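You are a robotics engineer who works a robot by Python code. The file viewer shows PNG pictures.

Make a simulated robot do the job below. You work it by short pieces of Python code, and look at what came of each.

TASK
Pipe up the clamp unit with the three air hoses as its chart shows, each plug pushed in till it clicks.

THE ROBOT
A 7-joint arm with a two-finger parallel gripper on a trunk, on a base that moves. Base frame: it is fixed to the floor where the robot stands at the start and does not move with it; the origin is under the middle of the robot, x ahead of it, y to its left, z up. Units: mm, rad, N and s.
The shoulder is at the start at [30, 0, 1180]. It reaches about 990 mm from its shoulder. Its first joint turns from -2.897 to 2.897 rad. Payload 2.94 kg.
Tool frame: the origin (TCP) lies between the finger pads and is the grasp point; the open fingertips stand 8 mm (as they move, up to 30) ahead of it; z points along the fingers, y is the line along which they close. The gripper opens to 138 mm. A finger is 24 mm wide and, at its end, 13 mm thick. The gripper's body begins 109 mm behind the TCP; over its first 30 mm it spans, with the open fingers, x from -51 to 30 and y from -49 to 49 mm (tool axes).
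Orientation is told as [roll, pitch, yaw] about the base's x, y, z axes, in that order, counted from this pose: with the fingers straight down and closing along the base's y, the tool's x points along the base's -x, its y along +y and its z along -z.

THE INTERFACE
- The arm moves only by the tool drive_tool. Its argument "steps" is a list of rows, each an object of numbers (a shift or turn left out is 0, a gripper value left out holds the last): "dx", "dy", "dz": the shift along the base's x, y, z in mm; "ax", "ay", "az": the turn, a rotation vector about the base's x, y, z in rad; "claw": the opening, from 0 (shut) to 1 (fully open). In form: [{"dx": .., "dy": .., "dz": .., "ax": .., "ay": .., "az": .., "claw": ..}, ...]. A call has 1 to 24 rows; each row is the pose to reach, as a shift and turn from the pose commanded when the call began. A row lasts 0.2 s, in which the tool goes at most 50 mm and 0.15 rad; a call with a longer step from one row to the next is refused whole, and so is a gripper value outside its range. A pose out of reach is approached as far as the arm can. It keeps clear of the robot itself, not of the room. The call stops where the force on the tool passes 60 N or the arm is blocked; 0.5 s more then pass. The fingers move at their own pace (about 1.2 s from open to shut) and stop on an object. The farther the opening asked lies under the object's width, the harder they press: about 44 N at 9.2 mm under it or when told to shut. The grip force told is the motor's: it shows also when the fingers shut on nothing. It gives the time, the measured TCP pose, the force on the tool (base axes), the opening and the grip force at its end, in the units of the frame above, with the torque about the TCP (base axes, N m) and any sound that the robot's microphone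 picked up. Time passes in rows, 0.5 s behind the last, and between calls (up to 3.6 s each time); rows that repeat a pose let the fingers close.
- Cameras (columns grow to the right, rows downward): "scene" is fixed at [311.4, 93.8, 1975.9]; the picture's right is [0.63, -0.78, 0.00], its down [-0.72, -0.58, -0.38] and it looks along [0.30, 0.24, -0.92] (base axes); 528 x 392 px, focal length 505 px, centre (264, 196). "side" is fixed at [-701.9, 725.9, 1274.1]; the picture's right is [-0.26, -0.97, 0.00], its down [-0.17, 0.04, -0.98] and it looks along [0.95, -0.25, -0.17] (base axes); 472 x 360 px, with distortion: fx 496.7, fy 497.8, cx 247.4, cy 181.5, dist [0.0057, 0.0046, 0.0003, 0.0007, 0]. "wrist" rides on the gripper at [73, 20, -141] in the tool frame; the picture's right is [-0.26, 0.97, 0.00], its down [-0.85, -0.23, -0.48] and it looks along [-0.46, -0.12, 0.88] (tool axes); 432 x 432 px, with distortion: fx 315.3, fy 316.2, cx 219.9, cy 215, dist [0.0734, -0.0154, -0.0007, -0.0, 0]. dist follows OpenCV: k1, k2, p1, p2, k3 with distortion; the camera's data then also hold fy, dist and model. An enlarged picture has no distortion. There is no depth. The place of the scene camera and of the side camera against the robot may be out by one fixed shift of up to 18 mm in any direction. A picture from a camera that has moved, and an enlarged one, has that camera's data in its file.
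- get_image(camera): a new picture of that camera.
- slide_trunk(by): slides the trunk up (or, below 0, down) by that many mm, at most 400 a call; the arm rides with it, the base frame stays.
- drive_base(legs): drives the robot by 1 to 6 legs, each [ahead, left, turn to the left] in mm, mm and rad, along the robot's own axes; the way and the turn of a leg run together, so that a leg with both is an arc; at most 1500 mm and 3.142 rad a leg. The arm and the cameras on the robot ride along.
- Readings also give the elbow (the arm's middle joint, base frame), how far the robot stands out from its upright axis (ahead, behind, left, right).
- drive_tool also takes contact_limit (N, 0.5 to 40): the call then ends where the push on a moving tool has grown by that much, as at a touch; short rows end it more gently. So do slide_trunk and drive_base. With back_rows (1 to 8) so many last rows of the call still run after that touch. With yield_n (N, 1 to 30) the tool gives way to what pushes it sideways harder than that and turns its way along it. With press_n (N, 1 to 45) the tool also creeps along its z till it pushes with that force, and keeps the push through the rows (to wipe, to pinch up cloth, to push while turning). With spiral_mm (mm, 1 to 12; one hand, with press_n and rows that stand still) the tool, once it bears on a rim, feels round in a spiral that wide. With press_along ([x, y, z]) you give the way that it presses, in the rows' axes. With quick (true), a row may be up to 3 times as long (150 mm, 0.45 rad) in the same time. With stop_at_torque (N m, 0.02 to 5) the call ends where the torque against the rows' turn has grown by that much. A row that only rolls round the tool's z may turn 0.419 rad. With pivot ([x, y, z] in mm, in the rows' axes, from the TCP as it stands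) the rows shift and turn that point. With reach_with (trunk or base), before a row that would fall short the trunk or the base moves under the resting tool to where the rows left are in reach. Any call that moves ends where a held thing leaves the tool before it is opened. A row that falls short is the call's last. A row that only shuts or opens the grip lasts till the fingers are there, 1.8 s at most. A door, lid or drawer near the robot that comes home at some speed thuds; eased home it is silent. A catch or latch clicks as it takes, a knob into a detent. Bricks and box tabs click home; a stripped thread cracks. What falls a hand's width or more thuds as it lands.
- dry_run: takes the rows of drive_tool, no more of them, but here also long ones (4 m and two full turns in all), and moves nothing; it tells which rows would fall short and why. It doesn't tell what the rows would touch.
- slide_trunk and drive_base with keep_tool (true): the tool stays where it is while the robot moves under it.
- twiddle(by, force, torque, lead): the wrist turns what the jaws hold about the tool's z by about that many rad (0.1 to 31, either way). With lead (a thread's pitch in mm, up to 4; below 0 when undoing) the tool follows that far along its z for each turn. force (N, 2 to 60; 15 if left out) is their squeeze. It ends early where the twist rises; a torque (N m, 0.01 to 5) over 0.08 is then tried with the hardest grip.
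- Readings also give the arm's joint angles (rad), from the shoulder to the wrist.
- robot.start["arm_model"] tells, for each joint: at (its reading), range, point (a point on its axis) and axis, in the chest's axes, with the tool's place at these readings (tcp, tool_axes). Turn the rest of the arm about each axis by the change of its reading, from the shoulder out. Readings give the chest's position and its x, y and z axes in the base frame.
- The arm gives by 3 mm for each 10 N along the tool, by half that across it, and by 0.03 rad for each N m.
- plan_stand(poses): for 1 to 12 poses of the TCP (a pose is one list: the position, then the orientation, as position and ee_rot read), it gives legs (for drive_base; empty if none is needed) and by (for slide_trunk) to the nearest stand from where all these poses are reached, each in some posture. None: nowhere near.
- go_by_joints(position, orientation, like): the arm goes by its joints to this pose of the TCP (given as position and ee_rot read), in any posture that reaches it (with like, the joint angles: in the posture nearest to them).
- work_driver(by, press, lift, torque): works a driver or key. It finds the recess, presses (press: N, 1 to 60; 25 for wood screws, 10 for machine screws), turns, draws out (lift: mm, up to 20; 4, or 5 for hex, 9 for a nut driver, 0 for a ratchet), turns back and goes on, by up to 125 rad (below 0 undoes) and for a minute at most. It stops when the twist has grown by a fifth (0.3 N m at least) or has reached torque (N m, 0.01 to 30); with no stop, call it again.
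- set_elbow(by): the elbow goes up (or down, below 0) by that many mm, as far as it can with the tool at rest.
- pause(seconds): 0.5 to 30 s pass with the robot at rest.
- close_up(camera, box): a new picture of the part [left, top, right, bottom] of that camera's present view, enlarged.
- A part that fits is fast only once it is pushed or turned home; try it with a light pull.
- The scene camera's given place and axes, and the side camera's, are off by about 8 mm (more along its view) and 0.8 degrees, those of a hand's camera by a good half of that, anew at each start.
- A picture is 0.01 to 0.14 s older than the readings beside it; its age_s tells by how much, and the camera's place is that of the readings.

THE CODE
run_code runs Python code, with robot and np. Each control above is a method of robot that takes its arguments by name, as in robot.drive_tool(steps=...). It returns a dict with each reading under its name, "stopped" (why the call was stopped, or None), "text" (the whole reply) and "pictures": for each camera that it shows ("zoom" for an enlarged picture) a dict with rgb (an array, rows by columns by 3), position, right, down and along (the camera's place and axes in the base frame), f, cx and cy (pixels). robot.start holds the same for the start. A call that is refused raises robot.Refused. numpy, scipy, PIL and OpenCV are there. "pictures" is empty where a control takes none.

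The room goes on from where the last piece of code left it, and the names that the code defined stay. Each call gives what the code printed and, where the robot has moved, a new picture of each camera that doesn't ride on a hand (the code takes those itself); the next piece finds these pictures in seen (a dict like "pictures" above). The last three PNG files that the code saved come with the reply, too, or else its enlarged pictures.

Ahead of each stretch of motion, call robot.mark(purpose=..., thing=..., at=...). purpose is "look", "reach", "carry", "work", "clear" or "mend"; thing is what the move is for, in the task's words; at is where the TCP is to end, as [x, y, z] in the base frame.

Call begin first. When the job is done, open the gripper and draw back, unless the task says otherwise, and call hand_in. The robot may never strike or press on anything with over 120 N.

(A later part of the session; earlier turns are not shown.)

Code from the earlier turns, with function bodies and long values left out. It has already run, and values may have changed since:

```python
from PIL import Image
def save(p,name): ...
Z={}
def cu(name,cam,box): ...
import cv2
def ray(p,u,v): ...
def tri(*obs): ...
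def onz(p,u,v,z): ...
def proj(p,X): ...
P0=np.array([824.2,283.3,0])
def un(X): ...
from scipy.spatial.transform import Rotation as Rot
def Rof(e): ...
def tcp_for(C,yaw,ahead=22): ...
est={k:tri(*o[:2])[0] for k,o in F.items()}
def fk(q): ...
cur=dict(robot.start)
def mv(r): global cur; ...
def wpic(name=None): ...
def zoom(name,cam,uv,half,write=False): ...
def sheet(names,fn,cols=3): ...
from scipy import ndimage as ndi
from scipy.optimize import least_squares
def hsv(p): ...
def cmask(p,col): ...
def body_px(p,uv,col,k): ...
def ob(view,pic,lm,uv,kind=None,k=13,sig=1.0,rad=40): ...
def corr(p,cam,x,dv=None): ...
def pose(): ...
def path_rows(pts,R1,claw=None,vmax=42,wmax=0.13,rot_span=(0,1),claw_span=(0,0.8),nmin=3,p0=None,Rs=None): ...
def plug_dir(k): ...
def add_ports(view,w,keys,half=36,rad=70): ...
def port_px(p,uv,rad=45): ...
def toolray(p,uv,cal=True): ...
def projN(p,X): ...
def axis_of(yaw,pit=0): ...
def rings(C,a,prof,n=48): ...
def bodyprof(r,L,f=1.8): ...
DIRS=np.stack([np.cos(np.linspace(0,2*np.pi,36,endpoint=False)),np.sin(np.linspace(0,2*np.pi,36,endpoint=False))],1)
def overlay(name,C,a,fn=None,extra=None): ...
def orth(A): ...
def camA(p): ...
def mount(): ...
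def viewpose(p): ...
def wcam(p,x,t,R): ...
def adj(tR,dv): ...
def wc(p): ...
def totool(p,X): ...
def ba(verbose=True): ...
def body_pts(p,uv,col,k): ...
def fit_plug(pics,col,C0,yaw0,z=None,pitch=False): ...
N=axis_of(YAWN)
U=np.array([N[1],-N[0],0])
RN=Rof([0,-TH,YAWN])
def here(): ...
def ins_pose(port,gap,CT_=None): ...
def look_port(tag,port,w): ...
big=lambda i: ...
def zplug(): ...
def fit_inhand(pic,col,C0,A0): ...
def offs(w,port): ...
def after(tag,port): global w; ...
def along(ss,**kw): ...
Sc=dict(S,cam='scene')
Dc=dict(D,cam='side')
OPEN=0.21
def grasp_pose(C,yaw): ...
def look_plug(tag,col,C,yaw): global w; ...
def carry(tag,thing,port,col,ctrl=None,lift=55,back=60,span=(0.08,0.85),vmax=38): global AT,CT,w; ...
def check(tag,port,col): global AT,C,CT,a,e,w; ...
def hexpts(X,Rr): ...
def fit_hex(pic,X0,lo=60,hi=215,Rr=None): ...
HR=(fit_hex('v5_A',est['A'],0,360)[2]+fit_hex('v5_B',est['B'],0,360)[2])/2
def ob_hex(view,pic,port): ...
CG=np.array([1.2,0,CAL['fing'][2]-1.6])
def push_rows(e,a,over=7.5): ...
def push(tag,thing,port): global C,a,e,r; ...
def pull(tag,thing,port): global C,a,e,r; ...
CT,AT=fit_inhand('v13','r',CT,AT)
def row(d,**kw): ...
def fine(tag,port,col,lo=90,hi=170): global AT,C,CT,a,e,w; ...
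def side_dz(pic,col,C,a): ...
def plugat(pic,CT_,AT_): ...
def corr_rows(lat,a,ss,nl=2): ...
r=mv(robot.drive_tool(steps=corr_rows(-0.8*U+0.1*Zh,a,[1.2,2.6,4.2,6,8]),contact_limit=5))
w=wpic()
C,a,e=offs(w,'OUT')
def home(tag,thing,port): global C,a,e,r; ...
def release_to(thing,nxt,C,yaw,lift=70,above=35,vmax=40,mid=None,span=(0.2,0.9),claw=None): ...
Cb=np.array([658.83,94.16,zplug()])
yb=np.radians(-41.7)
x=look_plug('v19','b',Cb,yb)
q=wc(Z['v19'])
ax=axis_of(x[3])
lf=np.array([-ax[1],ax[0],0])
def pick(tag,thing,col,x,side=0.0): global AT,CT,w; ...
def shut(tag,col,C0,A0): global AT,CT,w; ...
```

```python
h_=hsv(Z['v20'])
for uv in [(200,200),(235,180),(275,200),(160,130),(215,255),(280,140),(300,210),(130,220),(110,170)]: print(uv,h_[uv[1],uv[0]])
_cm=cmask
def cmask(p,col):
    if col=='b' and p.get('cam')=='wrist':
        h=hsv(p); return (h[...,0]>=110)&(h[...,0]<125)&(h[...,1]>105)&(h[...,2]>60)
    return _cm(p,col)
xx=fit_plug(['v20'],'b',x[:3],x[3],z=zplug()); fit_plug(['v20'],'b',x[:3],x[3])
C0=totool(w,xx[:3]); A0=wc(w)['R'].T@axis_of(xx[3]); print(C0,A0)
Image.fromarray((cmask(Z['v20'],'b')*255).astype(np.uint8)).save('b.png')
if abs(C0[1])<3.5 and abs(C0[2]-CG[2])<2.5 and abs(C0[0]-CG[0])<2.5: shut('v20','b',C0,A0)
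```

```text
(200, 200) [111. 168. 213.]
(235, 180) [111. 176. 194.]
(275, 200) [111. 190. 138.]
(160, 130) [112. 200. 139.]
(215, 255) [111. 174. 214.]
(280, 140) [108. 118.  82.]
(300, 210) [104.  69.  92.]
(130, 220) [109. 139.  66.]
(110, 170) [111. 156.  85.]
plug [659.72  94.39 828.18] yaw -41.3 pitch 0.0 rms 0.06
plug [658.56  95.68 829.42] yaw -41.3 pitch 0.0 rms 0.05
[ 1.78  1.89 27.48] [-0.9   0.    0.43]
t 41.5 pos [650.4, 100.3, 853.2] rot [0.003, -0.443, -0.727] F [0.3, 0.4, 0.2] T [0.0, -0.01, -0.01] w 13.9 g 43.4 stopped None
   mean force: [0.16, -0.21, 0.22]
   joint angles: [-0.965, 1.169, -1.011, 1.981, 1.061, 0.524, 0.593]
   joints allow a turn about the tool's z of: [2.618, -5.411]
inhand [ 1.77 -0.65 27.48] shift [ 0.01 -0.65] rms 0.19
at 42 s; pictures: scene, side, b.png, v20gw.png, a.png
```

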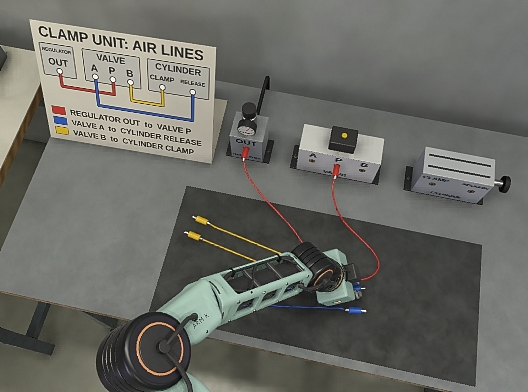

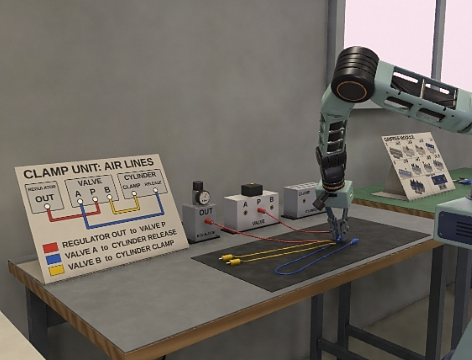

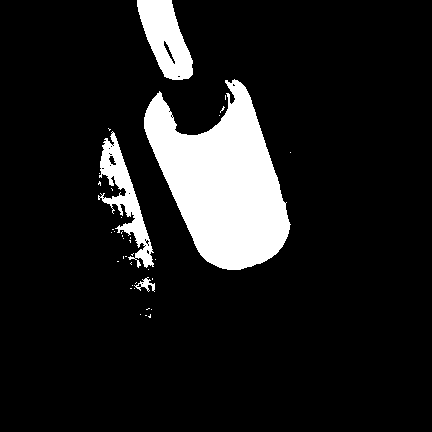

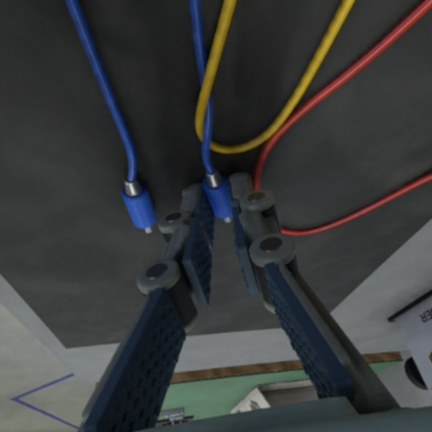

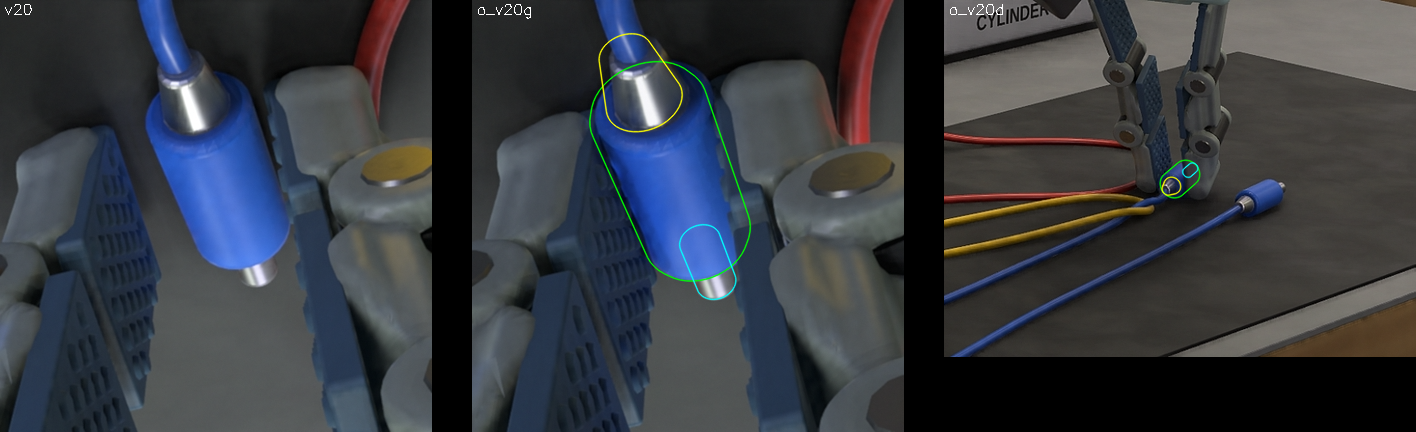

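```python
def path_rows(pts,R1,claw=None,vmax=42,wmax=0.13,rot_span=(0,1),claw_span=(0,0.8),nmin=3,p0=None,Rs=None,tail=None):
    if p0 is None: p0,Rs=pose()
    C=np.array([p0]+[np.array(p,float) for p in pts])
    t=np.linspace(0,1,400)[:,None,None]; Q=np.repeat(C[None],400,0)
    while Q.shape[1]>1: Q=Q[:,:-1]*(1-t)+Q[:,1:]*t
    Q=Q[:,0]
    if tail is not None: Q=np.vstack([Q,np.linspace(Q[-1],tail,30)[1:]])
    s=np.r_[0,np.cumsum(np.linalg.norm(np.diff(Q,axis=0),axis=1))]; L=max(s[-1],1e-6); s=s/L
    rv=Rot.from_matrix(R1@Rs.T).as_rotvec(); c0=cur['width']/138
    def ease(x,a=0.22,b=0.22 if tail is None else 0.35):
        v=1/(1-a/2-b/2); return np.where(x<a,v*x*x/(2*a),np.where(x>1-b,1-v*(1-x)**2/(2*b),v*(x-a/2)))
    for n in range(nmin,60):
        e=ease(np.arange(n+1)/n); X=np.stack([np.interp(e,s,Q[:,i]) for i in range(3)],1)
        f=np.clip((e-rot_span[0])/(rot_span[1]-rot_span[0]),0,1)
        if np.linalg.norm(np.diff(X,axis=0),axis=1).max()<=vmax and np.diff(f).max()*np.linalg.norm(rv)<=wmax: break
    rows=[]
    for i in range(1,n+1):
        d=X[i]-p0;a=rv*f[i]; rw=dict(dx=d[0],dy=d[1],dz=d[2],ax=a[0],ay=a[1],az=a[2])
        if claw is not None:
            g=np.clip((i/n-claw_span[0])/(claw_span[1]-claw_span[0]),0,1); rw['claw']=float(np.clip(c0+(claw-c0)*g,0,1))
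        rows.append({k:float(v) for k,v in rw.items()})
    return rows
def fit_inhand(pic,col,C0,A0):
    q=wc(Z[pic]); t,R=q['t'],q['R']; A0=A0*[1,0,1]; A0=A0/np.linalg.norm(A0)
    Cw=t+R@C0; sc=q['f']/((Cw-q['position'])@q['along']); h_=hsv(Z[pic])
    m=cmask(Z[pic],col)&(h_[...,1]>(135 if col=='b' else 120))
    m=cv2.morphologyEx(ndi.binary_closing(m,iterations=2).astype(np.uint8),cv2.MORPH_OPEN,np.ones((9,9),np.uint8))
    hull=np.zeros(m.shape,np.uint8); cv2.fillConvexPoly(hull,cv2.convexHull(projN(q,rings(t+R@(C0*[1,0,1]),R@A0,bodyprof(7.2,35))).astype(np.int32)),1)
    pts=np.argwhere(m&hull)[:,::-1].astype(float); h=(pts@DIRS.T).max(0)+0.5
    ang=np.degrees(np.arctan2(DIRS[:,1],DIRS[:,0]))%360; wt=((ang>=75)&(ang<=105))*1.0
    def mk(x): return C0*[1,0,1]+x[0]*A0+[0,0.05,0]
    s=least_squares(lambda x:((projN(q,rings(t+R@mk(x),R@A0,bodyprof(7,28)))@DIRS.T).max(0)-h)/sc*wt,[0],loss='soft_l1',f_scale=.3)
    print('inhand',mk(s.x),'shift',s.x); return mk(s.x),A0
CT,AT=fit_inhand('v20g','b',C0,A0)
def carry(thing,port,ctrl=None,lift=55,back=60,span=(0.08,0.8),vmax=38,gap=7):
    t0,Rs=wc(w)['t'],wc(w)['R']; R1=Rot.from_rotvec(np.cross(RN@AT,N)).as_matrix()@RN
    goal=est[port]-(24+gap)*N-R1@CT
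    rows=path_rows([t0+[0,0,lift]]+(ctrl or [])+[goal-(back+22)*N+[0,0,2],goal-22*N],R1,vmax=vmax,rot_span=span,p0=t0,Rs=Rs,tail=goal)
    d=robot.dry_run(steps=rows)['text']; print(len(rows),d)
    if 'every row' not in d: return False
    robot.mark(purpose='carry',thing=thing,at=[float(v) for v in goal])
    mv(robot.drive_tool(steps=rows)); m=pose()[0]-goal; print('miss u,n,z',m@U,m@N,m[2]); return True
def aim(tag,port,col):
    """offset of the port from the tip: side camera for the height, hand camera for the rest"""
    global w,C,a,e
    w=wpic(tag+'w'); w['cam']='wrist'; zoom(tag,'wrist',(222,205),45); fit_inhand(tag,col,CT,AT); C,a,e=offs(w,port)
    zoom(tag+'p','wrist',proj(wc(w),C+28*a),26); zoom(tag+'d','side',proj(wc(Dc),C+5*a),30)
    hx=fit_hex(tag+'p',est[port],90,170,HR); Xp=est[port]+hx[0]*U+(hx[1]+.25)*N
    q=wc(Z[tag+'p']); tip=C+24*a; d=Xp-q['position']
    ez=e[2]-side_dz(tag+'d',col,C,a)-0.45
    ss=np.linspace(.9,1.1,2001); E=q['position']+ss[:,None]*d-tip
    cost=((E[:,2]-ez)/0.4)**2+((E[:,2]-e[2])/0.9)**2+((E@N-e@N)/0.9)**2; e=E[np.argmin(cost)]
    print('side e_z %.2f -> offset u %.2f n %.2f z %.2f'%(ez,e@U,e@N,e[2]))
    o=overlay(tag+'p',C,a,extra=[Xp,tip]); cv2.polylines(Z[o]['rgb'],[(projN(q,hexpts(Xp,HR))*16).astype(np.int32)],True,(0,255,0),1,cv2.LINE_AA,4)
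    sheet([overlay(tag,C,a),o,tag+'d',overlay(tag+'d',C,a,extra=[est[port]])],'a.png',2)
if carry('blue air hose plug to valve port A','A',lift=65,back=80): aim('v21','A','b')
```

```text
inhand [ 1.7   0.05 27.52] shift [0.09]
18 every row is in reach
t 45.4 pos [793.6, 330.4, 909.3] rot [0.006, -0.438, 0.471] F [1.6, 0.4, 0.6] T [0.04, 0.03, -0.01] w 13.9 g 43.8 stopped None
   joint angles: [-0.536, 1.058, -0.613, 1.321, 0.843, 0.545, -0.36]
   joints allow a turn about the tool's z of: [3.491, -3.84]
miss u,n,z 1.5404092735134418 0.20463831786985864 0.31381678675109015
inhand [ 1.87  0.05 27.44] shift [-0.19]
port - tip (u,n,z): [-1.33  6.83 -0.45] axis (u,z) deg [ 0.14 -0.27]
v21p hex shift u,n [0.87 0.16 9.  ] rms 0.04
side e_z -0.13 -> offset u -0.51 n 6.87 z -0.18
at 45 s; pictures: scene, side, v21w.png, a.png
```

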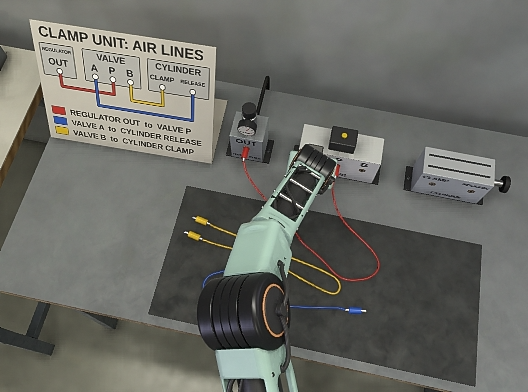

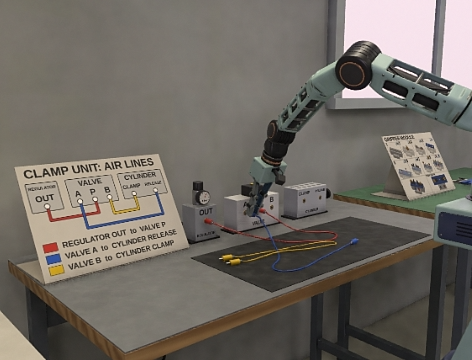

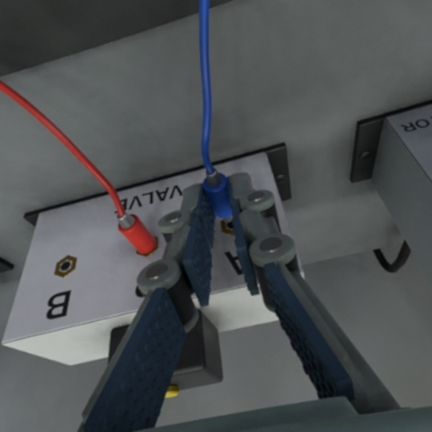

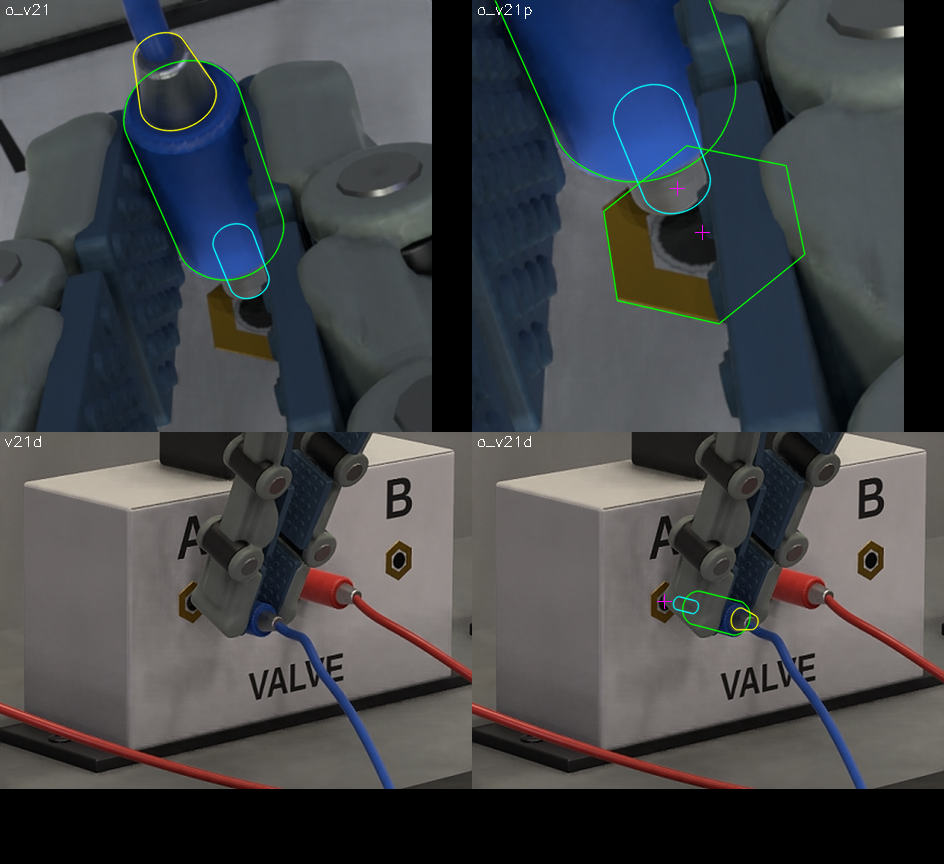

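```python
def push(tag,thing,port):
    global r,C,a,e
    gap=e@N; lat=e-gap*N
    robot.mark(purpose='work',thing='push '+thing,at=[float(v) for v in wc(w)['t']+e+10*N])
    ss=[gap*.25,gap*.6,gap]+list(gap+np.linspace(0,17.5,8)[1:])
    r=mv(robot.drive_tool(steps=corr_rows(lat,a,ss),contact_limit=21))
    C,a,e=after(tag,port)
    return 'snap' in r['text'] or 'click' in r['text']
if push('v22','blue plug into valve port A','A'): pull('v23','blue plug in valve port A','A')
```

```text
t 47.7 pos [807.2, 339.2, 909.7] rot [0.002, -0.429, 0.478] F [-11.9, -6.4, 2.3] T [-0.12, 0.24, 0.01] w 13.9 g 43.9 stopped None
   joint angles: [-0.515, 1.112, -0.632, 1.21, 0.817, 0.609, -0.309]
   joints allow a turn about the tool's z of: [3.491, -3.665]
   heard: snap
port - tip (u,n,z): [ 0.45 -9.51 -0.51] axis (u,z) deg [-0.16 -0.78]
force u,n,z 0.24101011561692773 -13.509697040428787 2.3
t 48.7 pos [807.0, 339.6, 909.7] rot [0.004, -0.452, 0.479] F [4.3, 3.4, -0.9] T [0.05, -0.05, 0.03] w 13.9 g 43.9 stopped None
   joint angles: [-0.52, 1.089, -0.614, 1.253, 0.829, 0.562, -0.335]
   joints allow a turn about the tool's z of: [3.491, -3.84]
port - tip (u,n,z): [ 0.99 -9.49 -0.38] axis (u,z) deg [-0.23  0.42]
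force u,n,z -1.0538004460485897 5.3795450197863195 -0.9
at 49 s; pictures: scene, side, v22w.png, v23w.png, a.png
```

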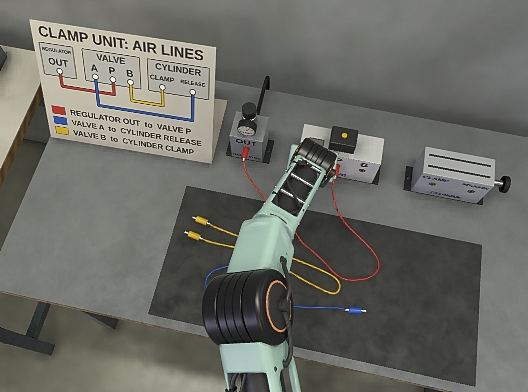

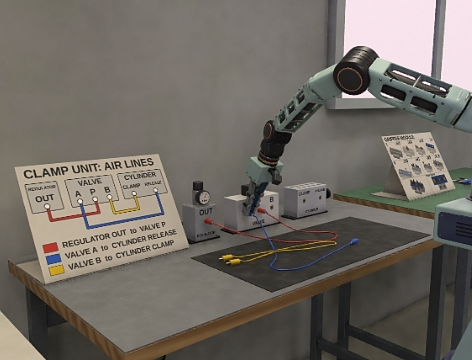

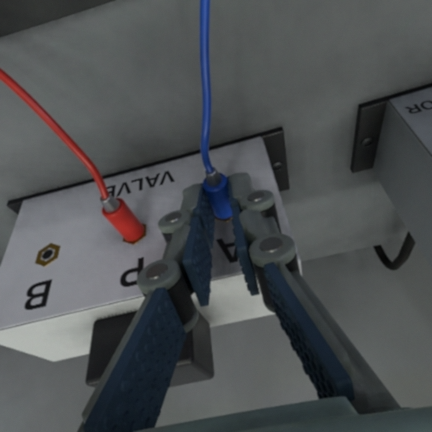

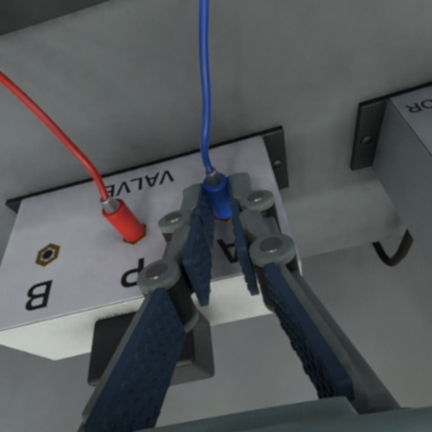

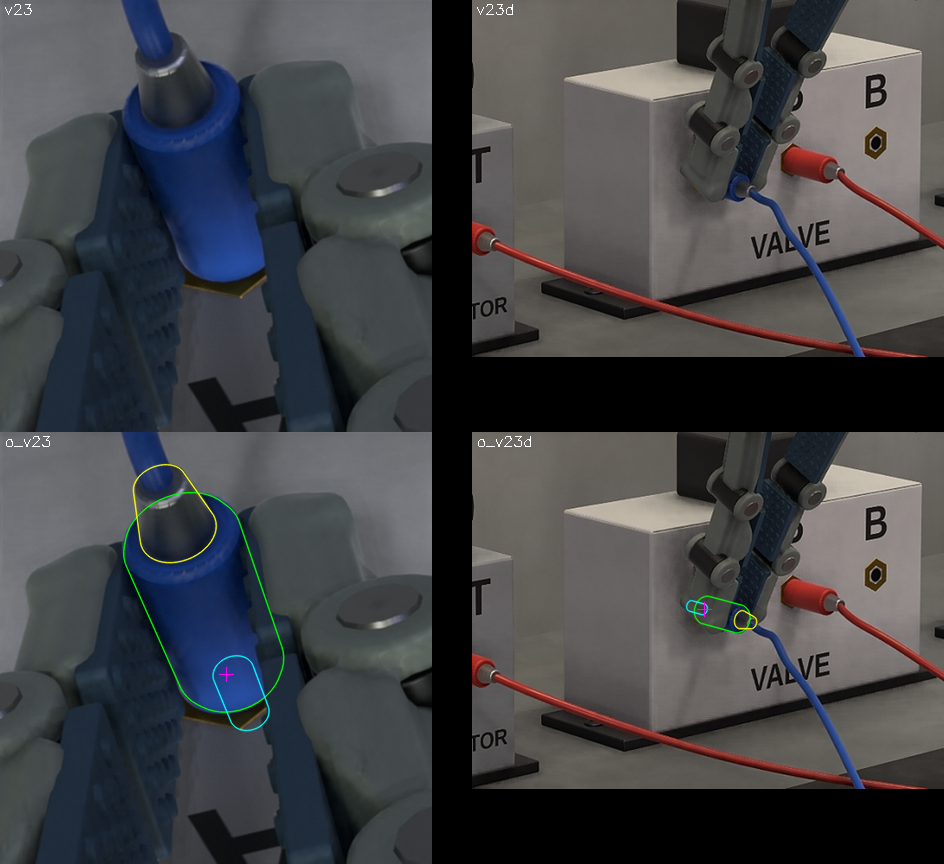

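```python
zoom('sb2','scene',proj(wc(Sc),est['b2']),44); xb=fit_plug(['sb2'],'b',est['b2'],np.radians(-53),z=zplug())
release_to('blue plug in valve port A','blue air hose, second plug',xb[:3],xb[3],lift=80,above=28)
x=look_plug('v24','b',xb[:3],xb[3])
```

```text
plug [619.86  64.72 828.18] yaw -53.7 pitch 0.0 rms 0.03
t 50.1 pos [807.1, 339.6, 909.7] rot [0.004, -0.452, 0.478] F [0.5, 0.7, 0.1] T [-0.02, 0.04, 0.01] w 28.5 g 0.1 stopped None
   mean force: [-0.24, 0.39, -0.57]
   joint angles: [-0.518, 1.093, -0.614, 1.248, 0.829, 0.564, -0.333]
   joints allow a turn about the tool's z of: [3.491, -3.84]
20 every row is in reach
t 54.4 pos [613.9, 71.8, 880.6] rot [-0.004, -0.434, -0.938] F [-0.5, -0.6, 0.1] T [0.0, 0.0, -0.01] w 28.5 g 0.0 stopped None
   joint angles: [-1.04, 1.129, -1.1, 2.066, 0.965, 0.632, 0.822]
   joints allow a turn about the tool's z of: [2.443, -5.411]
miss [ 0.34 -1.5  -1.24]
plug [621.25  64.01 828.18] yaw -53.7 pitch 0.0 rms 0.08
plug [620.02  66.16 830.42] yaw -53.7 pitch 0.0 rms 0.07
at 54 s; pictures: scene, side, v24w.png, a.png
```

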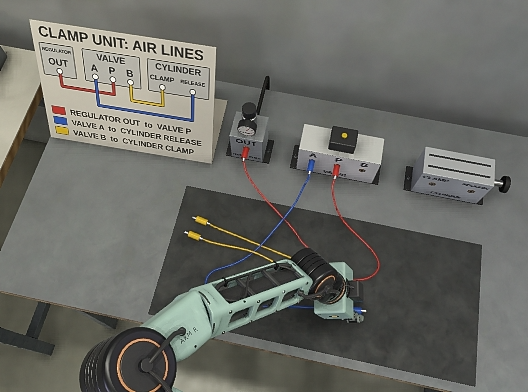

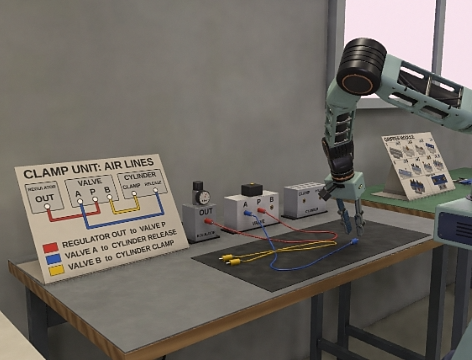

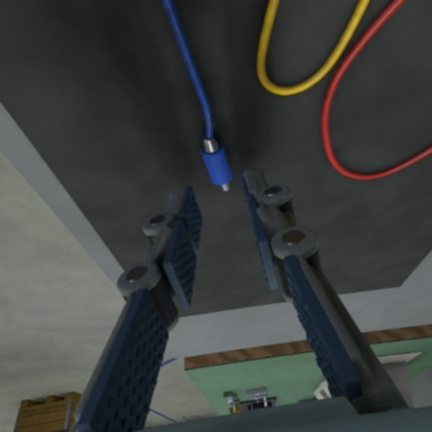

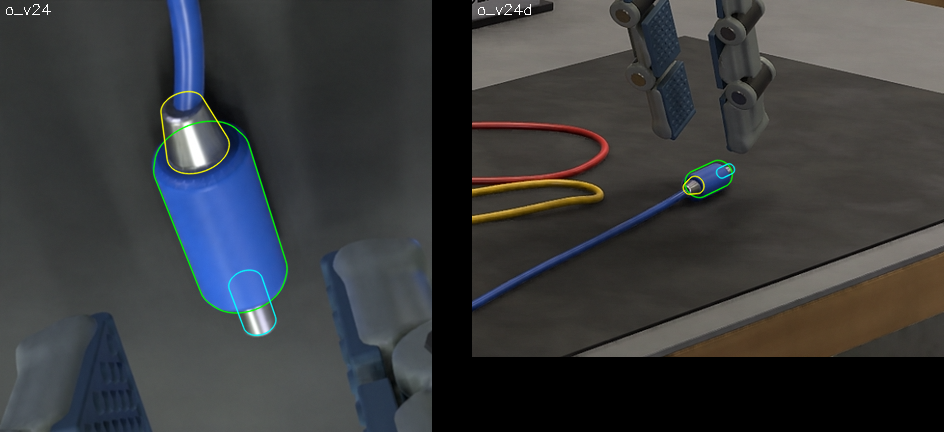

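```python
pick('v25','blue air hose, second plug','b',x)
```

```text
t 55.5 pos [614.0, 73.1, 854.2] rot [-0.003, -0.434, -0.935] F [0.4, 0.3, 0.2] T [0.0, 0.01, 0.03] w 28.5 g 0.0 stopped None
   joint angles: [-1.009, 1.173, -1.042, 2.049, 1.021, 0.593, 0.805]
   joints allow a turn about the tool's z of: [2.269, -5.585]
plug [621.71  63.67 828.18] yaw -53.5 pitch 0.0 rms 0.06
plug [620.81  65.28 829.51] yaw -53.5 pitch 0.0 rms 0.06
plug in tool [ 1.02  0.07 28.09] [-0.91  0.    0.42] TCP z 854.1028833621127
t 56.5 pos [614.1, 73.1, 854.2] rot [-0.001, -0.434, -0.935] F [-0.1, -0.4, 0.3] T [0.04, -0.02, -0.04] w 13.5 g 43.8 stopped None
   mean force: [0.42, 0.06, -0.19]
   joint angles: [-1.009, 1.171, -1.042, 2.049, 1.021, 0.593, 0.805]
   joints allow a turn about the tool's z of: [2.269, -5.585]
inhand [ 1.17  0.05 28.02] shift [-0.17]
at 57 s; pictures: scene, side, v25.png, v25gw.png, a.png
```

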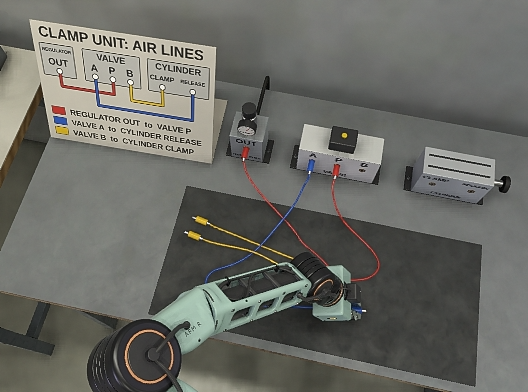

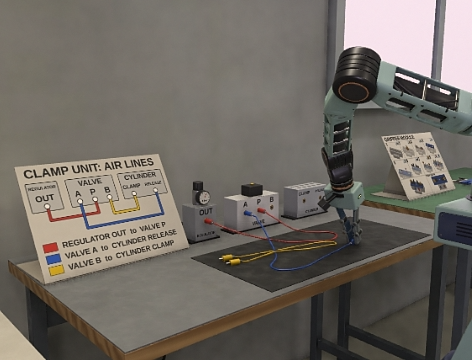

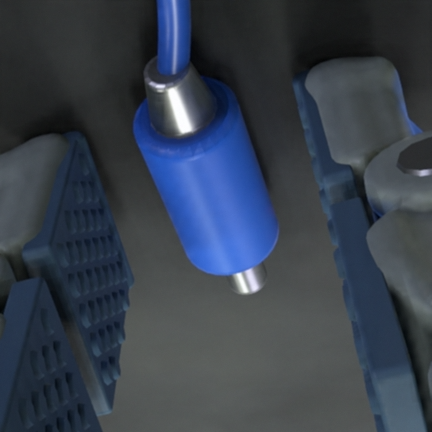

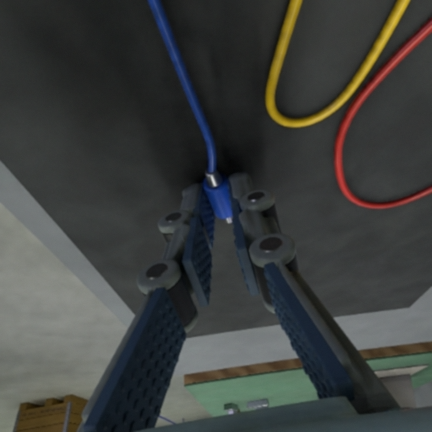

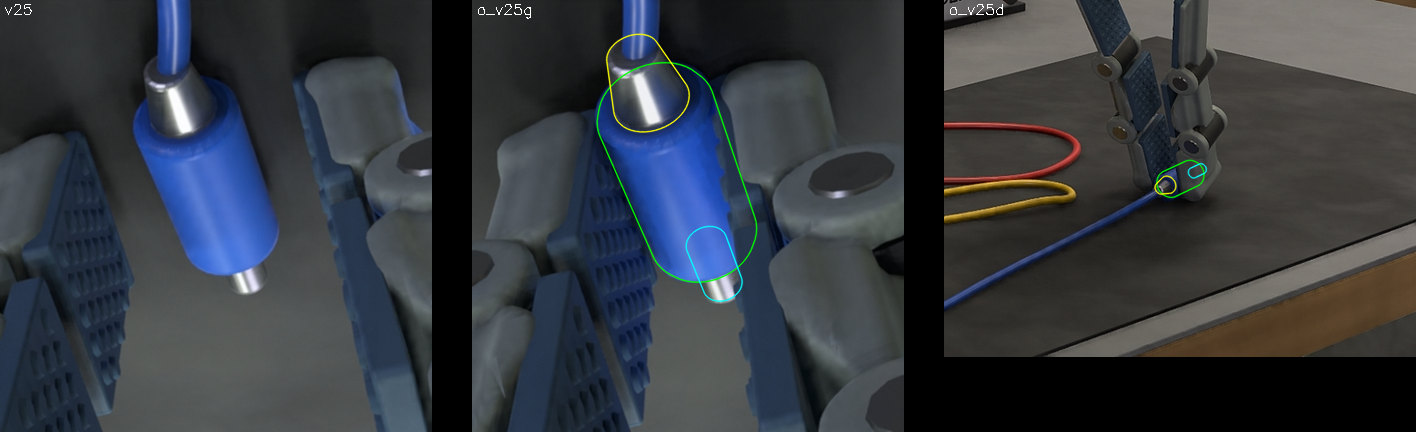

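```python
if carry('blue air hose plug to cylinder RELEASE','REL',lift=70,back=130): aim('v26','REL','b')
```

```text
22 every row is in reach
t 61.4 pos [964.0, -1.4, 910.4] rot [0.001, -0.438, 0.476] F [0.9, 0.6, 0.7] T [-0.02, 0.05, -0.04] w 13.5 g 43.8 stopped None
   joint angles: [0.262, 1.129, -0.328, 1.016, 0.723, 0.71, -0.846]
   joints allow a turn about the tool's z of: [4.014, -2.967]
miss u,n,z -0.9503430770811733 -0.004221331431380873 0.9181686117007075
inhand [ 1.49  0.05 27.87] shift [-0.35]
port - tip (u,n,z): [ 1.39  6.84 -0.15] axis (u,z) deg [-0.08  0.3 ]
v26p hex shift u,n [-0.02  1.18  9.  ] rms 0.02
side e_z 0.10 -> offset u 1.30 n 7.69 z 0.26
at 62 s; pictures: scene, side, v26w.png, a.png
```

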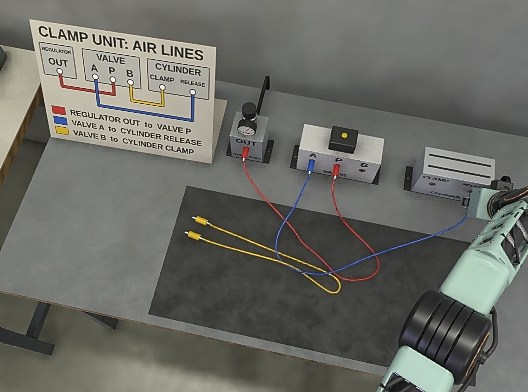

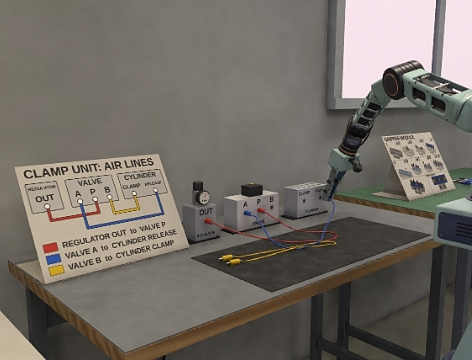

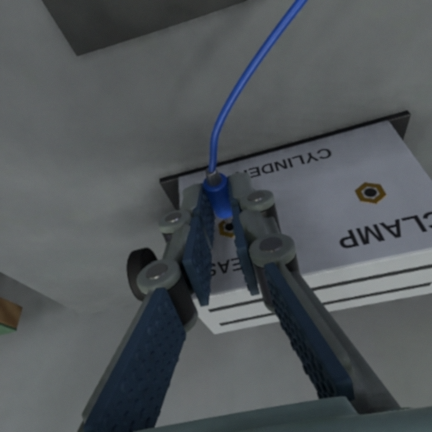

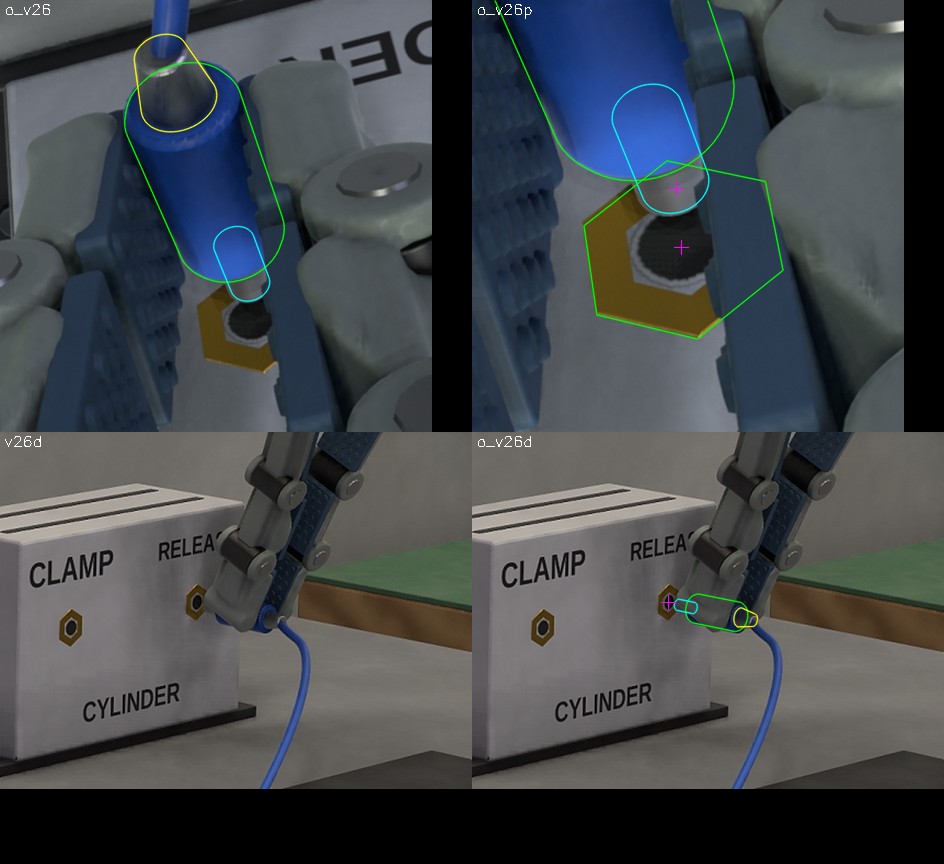

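```python
if push('v27','blue plug into cylinder RELEASE','REL'): pull('v28','blue plug in cylinder RELEASE','REL')
```

```text
t 64.2 pos [981.0, 5.6, 910.8] rot [0.003, -0.418, 0.482] F [-15.4, -4.0, 3.6] T [-0.07, 0.26, 0.07] w 13.5 g 44.3 stopped None
   joint angles: [0.262, 1.22, -0.365, 0.829, 0.686, 0.817, -0.747]
   joints allow a turn about the tool's z of: [3.84, -2.618]
   heard: snap
port - tip (u,n,z): [ -0.02 -10.9   -0.87] axis (u,z) deg [-0.34 -0.94]
force u,n,z -3.4951897268581886 -15.522359639348167 3.6
t 65.2 pos [978.9, 6.1, 909.5] rot [-0.003, -0.436, 0.477] F [5.5, 1.6, -1.8] T [0.01, -0.09, -0.04] w 13.5 g 44.5 stopped None
   joint angles: [0.258, 1.183, -0.347, 0.902, 0.7, 0.759, -0.785]
   joints allow a turn about the tool's z of: [3.84, -2.793]
port - tip (u,n,z): [  0.37 -10.99  -0.65] axis (u,z) deg [-0.01  0.14]
force u,n,z 1.0958791067660836 5.622192542358682 -1.8
at 65 s; pictures: scene, side, v27w.png, v28w.png, a.png
```

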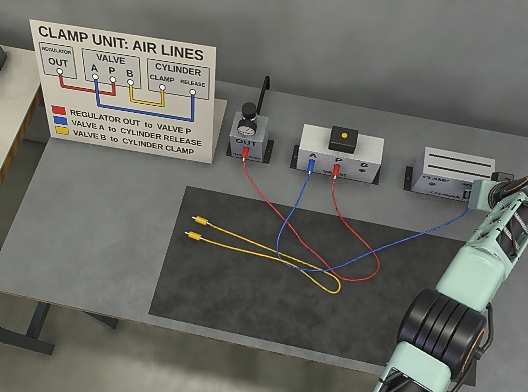

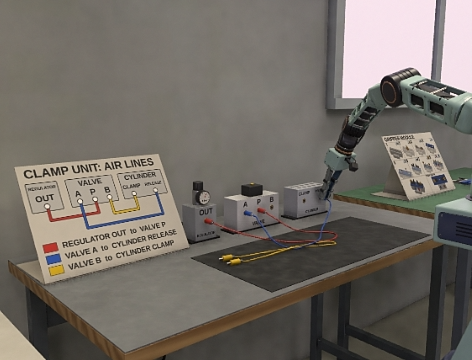

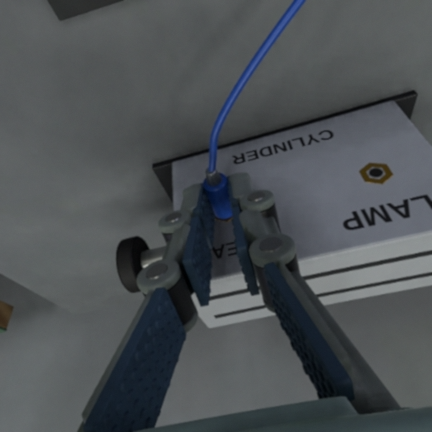

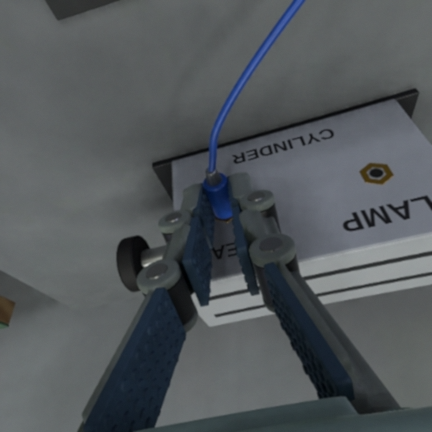

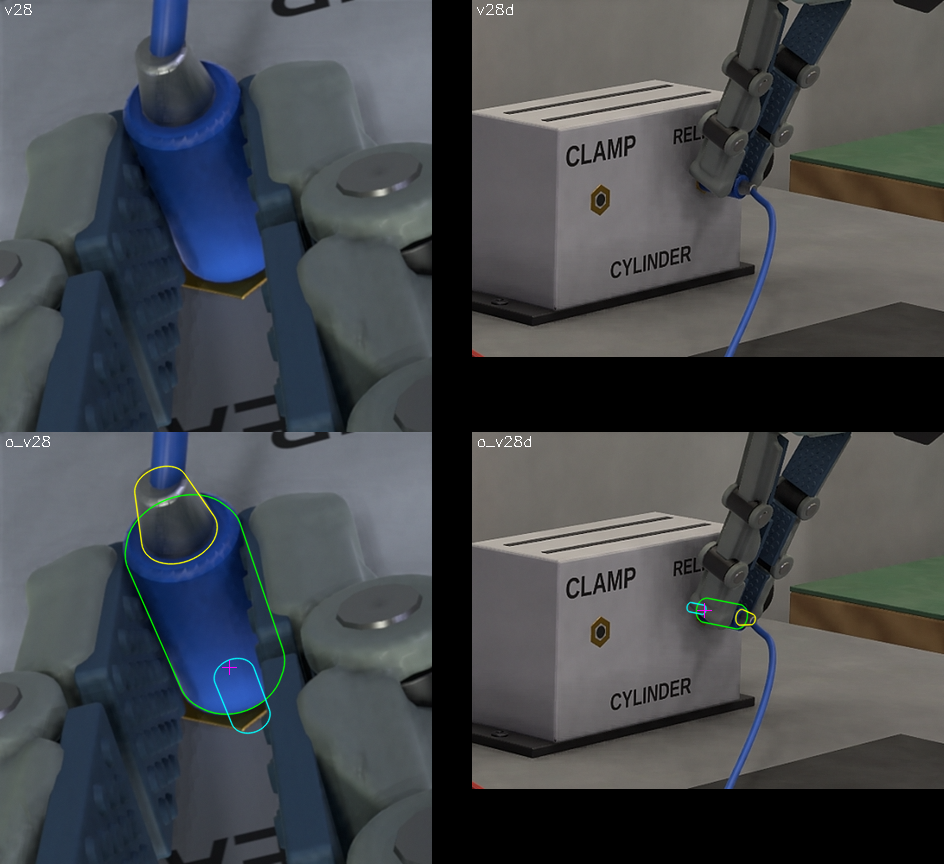

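```python
zoom('sy','scene',(198,228),44); zoom('sx','scene',(305,262),55,True); zoom('dx','side',(285,245),50,True)
xy1=fit_plug(['sy'],'y',est['y1'],np.radians(107),z=zplug()); xy2=fit_plug(['sy'],'y',est['y2'],np.radians(107),z=zplug())
save(Z['sy'],'sy.png')
for px in [(277,250),(295,268),(325,270),(338,290),(378,265)]: print(px,un(onz(wc(Sc),*px,824)))
print(un(xy1[:3]),un(xy2[:3]))
```

```text
plug [561.04 469.28 828.18] yaw 109.1 pitch -0.0 rms 0.05
plug [522.23 456.37 828.18] yaw 108.6 pitch -0.0 rms 0.02
(277, 250) [ -96.36 -180.82  824.  ]
(295, 268) [ -47.32 -214.2   824.  ]
(325, 270) [  20.85 -204.2   824.  ]
(338, 290) [  57.14 -243.67  824.  ]
(378, 265) [ 138.45 -166.56  824.  ]
[-285.84 -148.79  828.18] [-292.13 -189.21  828.18]
at 65 s; pictures: sx.png, dx.png, sy.png
```

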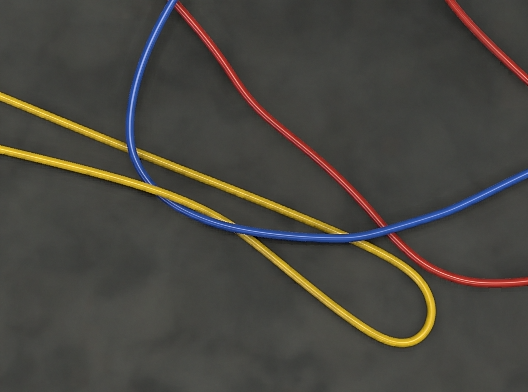

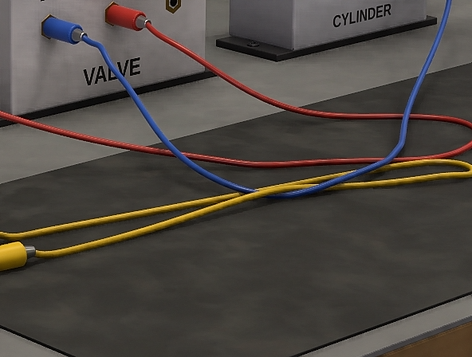

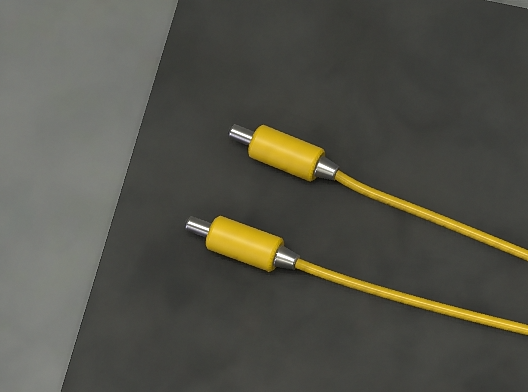

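```python
def fromun(u,n,z): return P0+u*U+n*N+[0,0,z]
release_to('blue plug in cylinder RELEASE','yellow air hose, first plug',xy1[:3],xy1[3],lift=75,above=28,vmax=47,mid=[fromun(170,-150,985)],span=(0.1,0.88))
x=look_plug('v29','y',xy1[:3],xy1[3])
```

```text
t 66.5 pos [978.9, 6.2, 909.5] rot [-0.003, -0.436, 0.477] F [0.3, 0.1, 0.3] T [0.02, -0.02, -0.01] w 28.3 g 0.0 stopped None
   mean force: [-0.22, 0.25, -0.1]
   joint angles: [0.26, 1.189, -0.347, 0.895, 0.698, 0.763, -0.78]
   joints allow a turn about the tool's z of: [3.84, -2.793]
19 every row is in reach
t 70.7 pos [564.1, 457.8, 882.4] rot [0.004, -0.432, 1.901] F [0.1, 0.1, -0.2] T [-0.01, 0.01, -0.01] w 28.3 g 0.1 stopped None
   joint angles: [-0.3, 0.974, 0.119, 1.395, 0.496, 0.632, -1.466]
   joints allow a turn about the tool's z of: [4.887, -2.443]
miss [-0.43 -1.43  0.56]
plug [560.24 468.25 828.18] yaw 106.3 pitch 0.0 rms 0.09
plug [561.39 463.34 832.77] yaw 107.1 pitch 0.0 rms 0.06
at 71 s; pictures: scene, side, v29w.png, a.png
```

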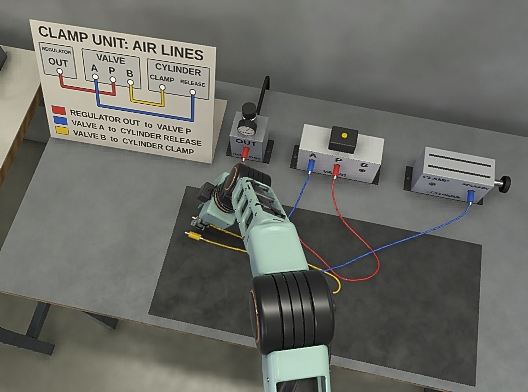

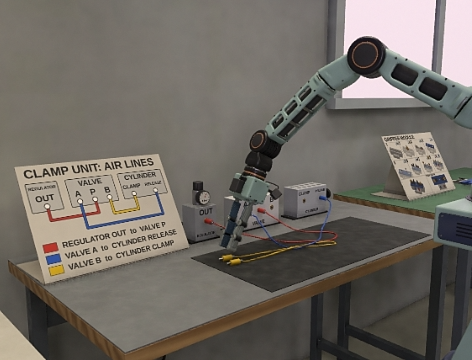

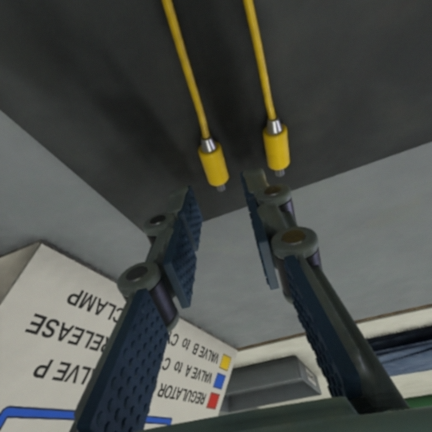

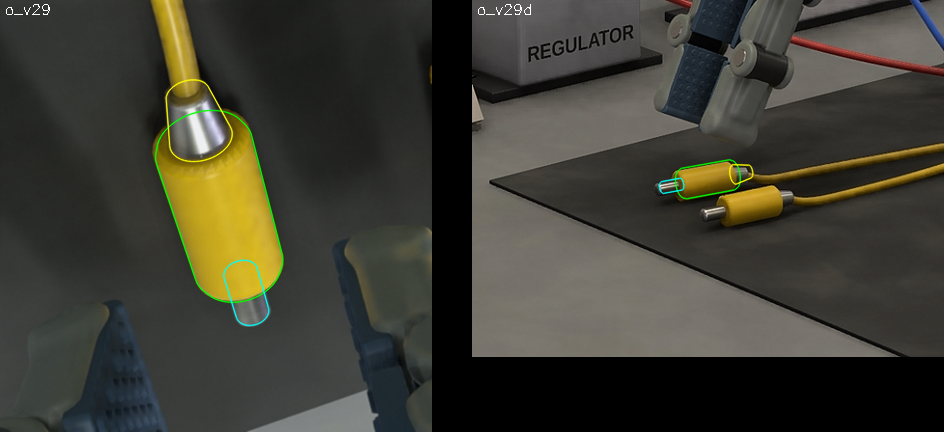

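```python
x[3]=np.radians(107.2)
pick('v30','yellow air hose, first plug','y',x)
```

```text
t 71.9 pos [564.2, 458.4, 853.5] rot [-0.001, -0.435, 1.876] F [0.3, -0.2, -0.2] T [0.01, 0.06, 0.01] w 28.3 g 0.0 stopped None
   joint angles: [-0.293, 1.021, 0.133, 1.398, 0.51, 0.567, -1.473]
   joints allow a turn about the tool's z of: [4.887, -2.443]
plug [560.2  467.52 828.18] yaw 106.7 pitch 0.0 rms 0.06
plug [560.31 466.9  828.64] yaw 106.7 pitch 0.0 rms 0.06
plug in tool [ 1.9   0.39 26.93] [-0.91 -0.01  0.42] TCP z 853.4121940321409
t 72.6 pos [563.3, 459.5, 854.7] rot [-0.001, -0.435, 1.876] F [-0.5, 0.4, 0.5] T [0.01, 0.01, 0.01] w 13.9 g 43.4 stopped None
   mean force: [0.26, 0.21, 0.0]
   joint angles: [-0.293, 1.021, 0.133, 1.396, 0.508, 0.567, -1.471]
   joints allow a turn about the tool's z of: [4.887, -2.443]
inhand [ 2.37  0.05 26.72] shift [-0.52]
at 73 s; pictures: scene, side, v30.png, v30gw.png, a.png
```

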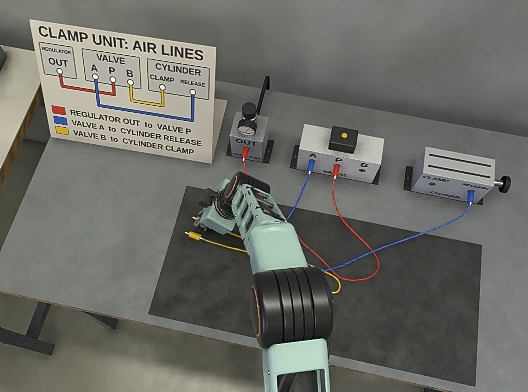

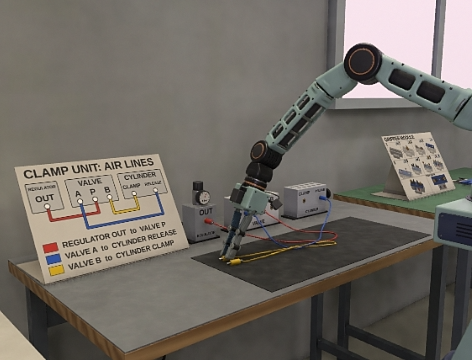

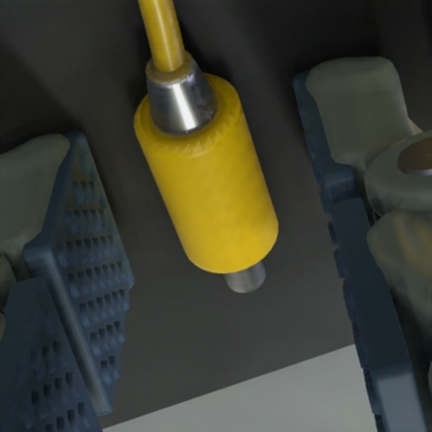

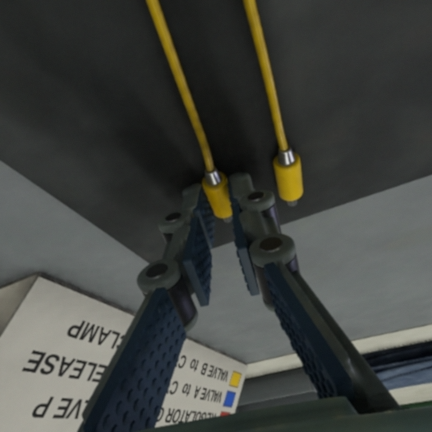

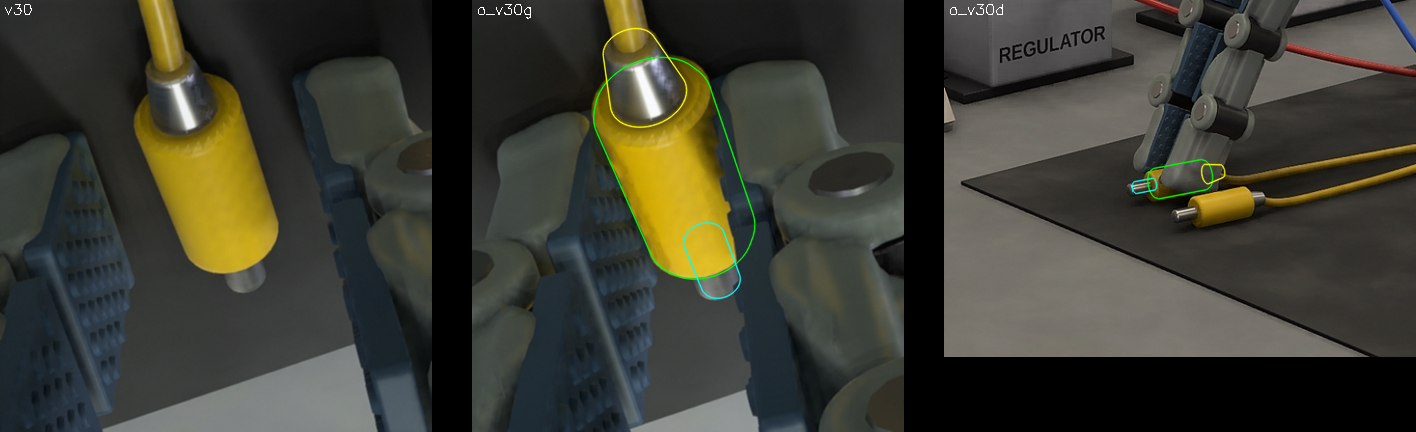

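```python
CT,AT=fit_inhand('v30g','y',CT+np.array([-0.2,0,0.6]),AT)
if carry('yellow air hose plug to valve port B','B',lift=95,back=120,ctrl=[fromun(-60,-170,960)],vmax=40): aim('v31','B','y')
```

```text
inhand [ 1.98  0.05 27.41] shift [0.21]
21 every row is in reach
t 77.2 pos [849.2, 224.4, 910.5] rot [-0.006, -0.437, 0.475] F [-0.3, -0.4, 0.3] T [0.02, -0.01, -0.01] w 13.9 g 44.2 stopped None
   joint angles: [-0.255, 0.995, -0.447, 1.356, 0.761, 0.499, -0.546]
   joints allow a turn about the tool's z of: [3.84, -3.665]
miss u,n,z 0.9807097585628007 0.6608606734916921 1.2289457741775323
inhand [ 2.16  0.05 27.32] shift [-0.2]
port - tip (u,n,z): [-1.45  5.46 -0.78] axis (u,z) deg [0.21 0.08]
v31p hex shift u,n [-0.05  1.99  9.  ] rms 0.11
side e_z -0.41 -> offset u -1.60 n 6.82 z -0.15
at 77 s; pictures: scene, side, v31w.png, a.png
```

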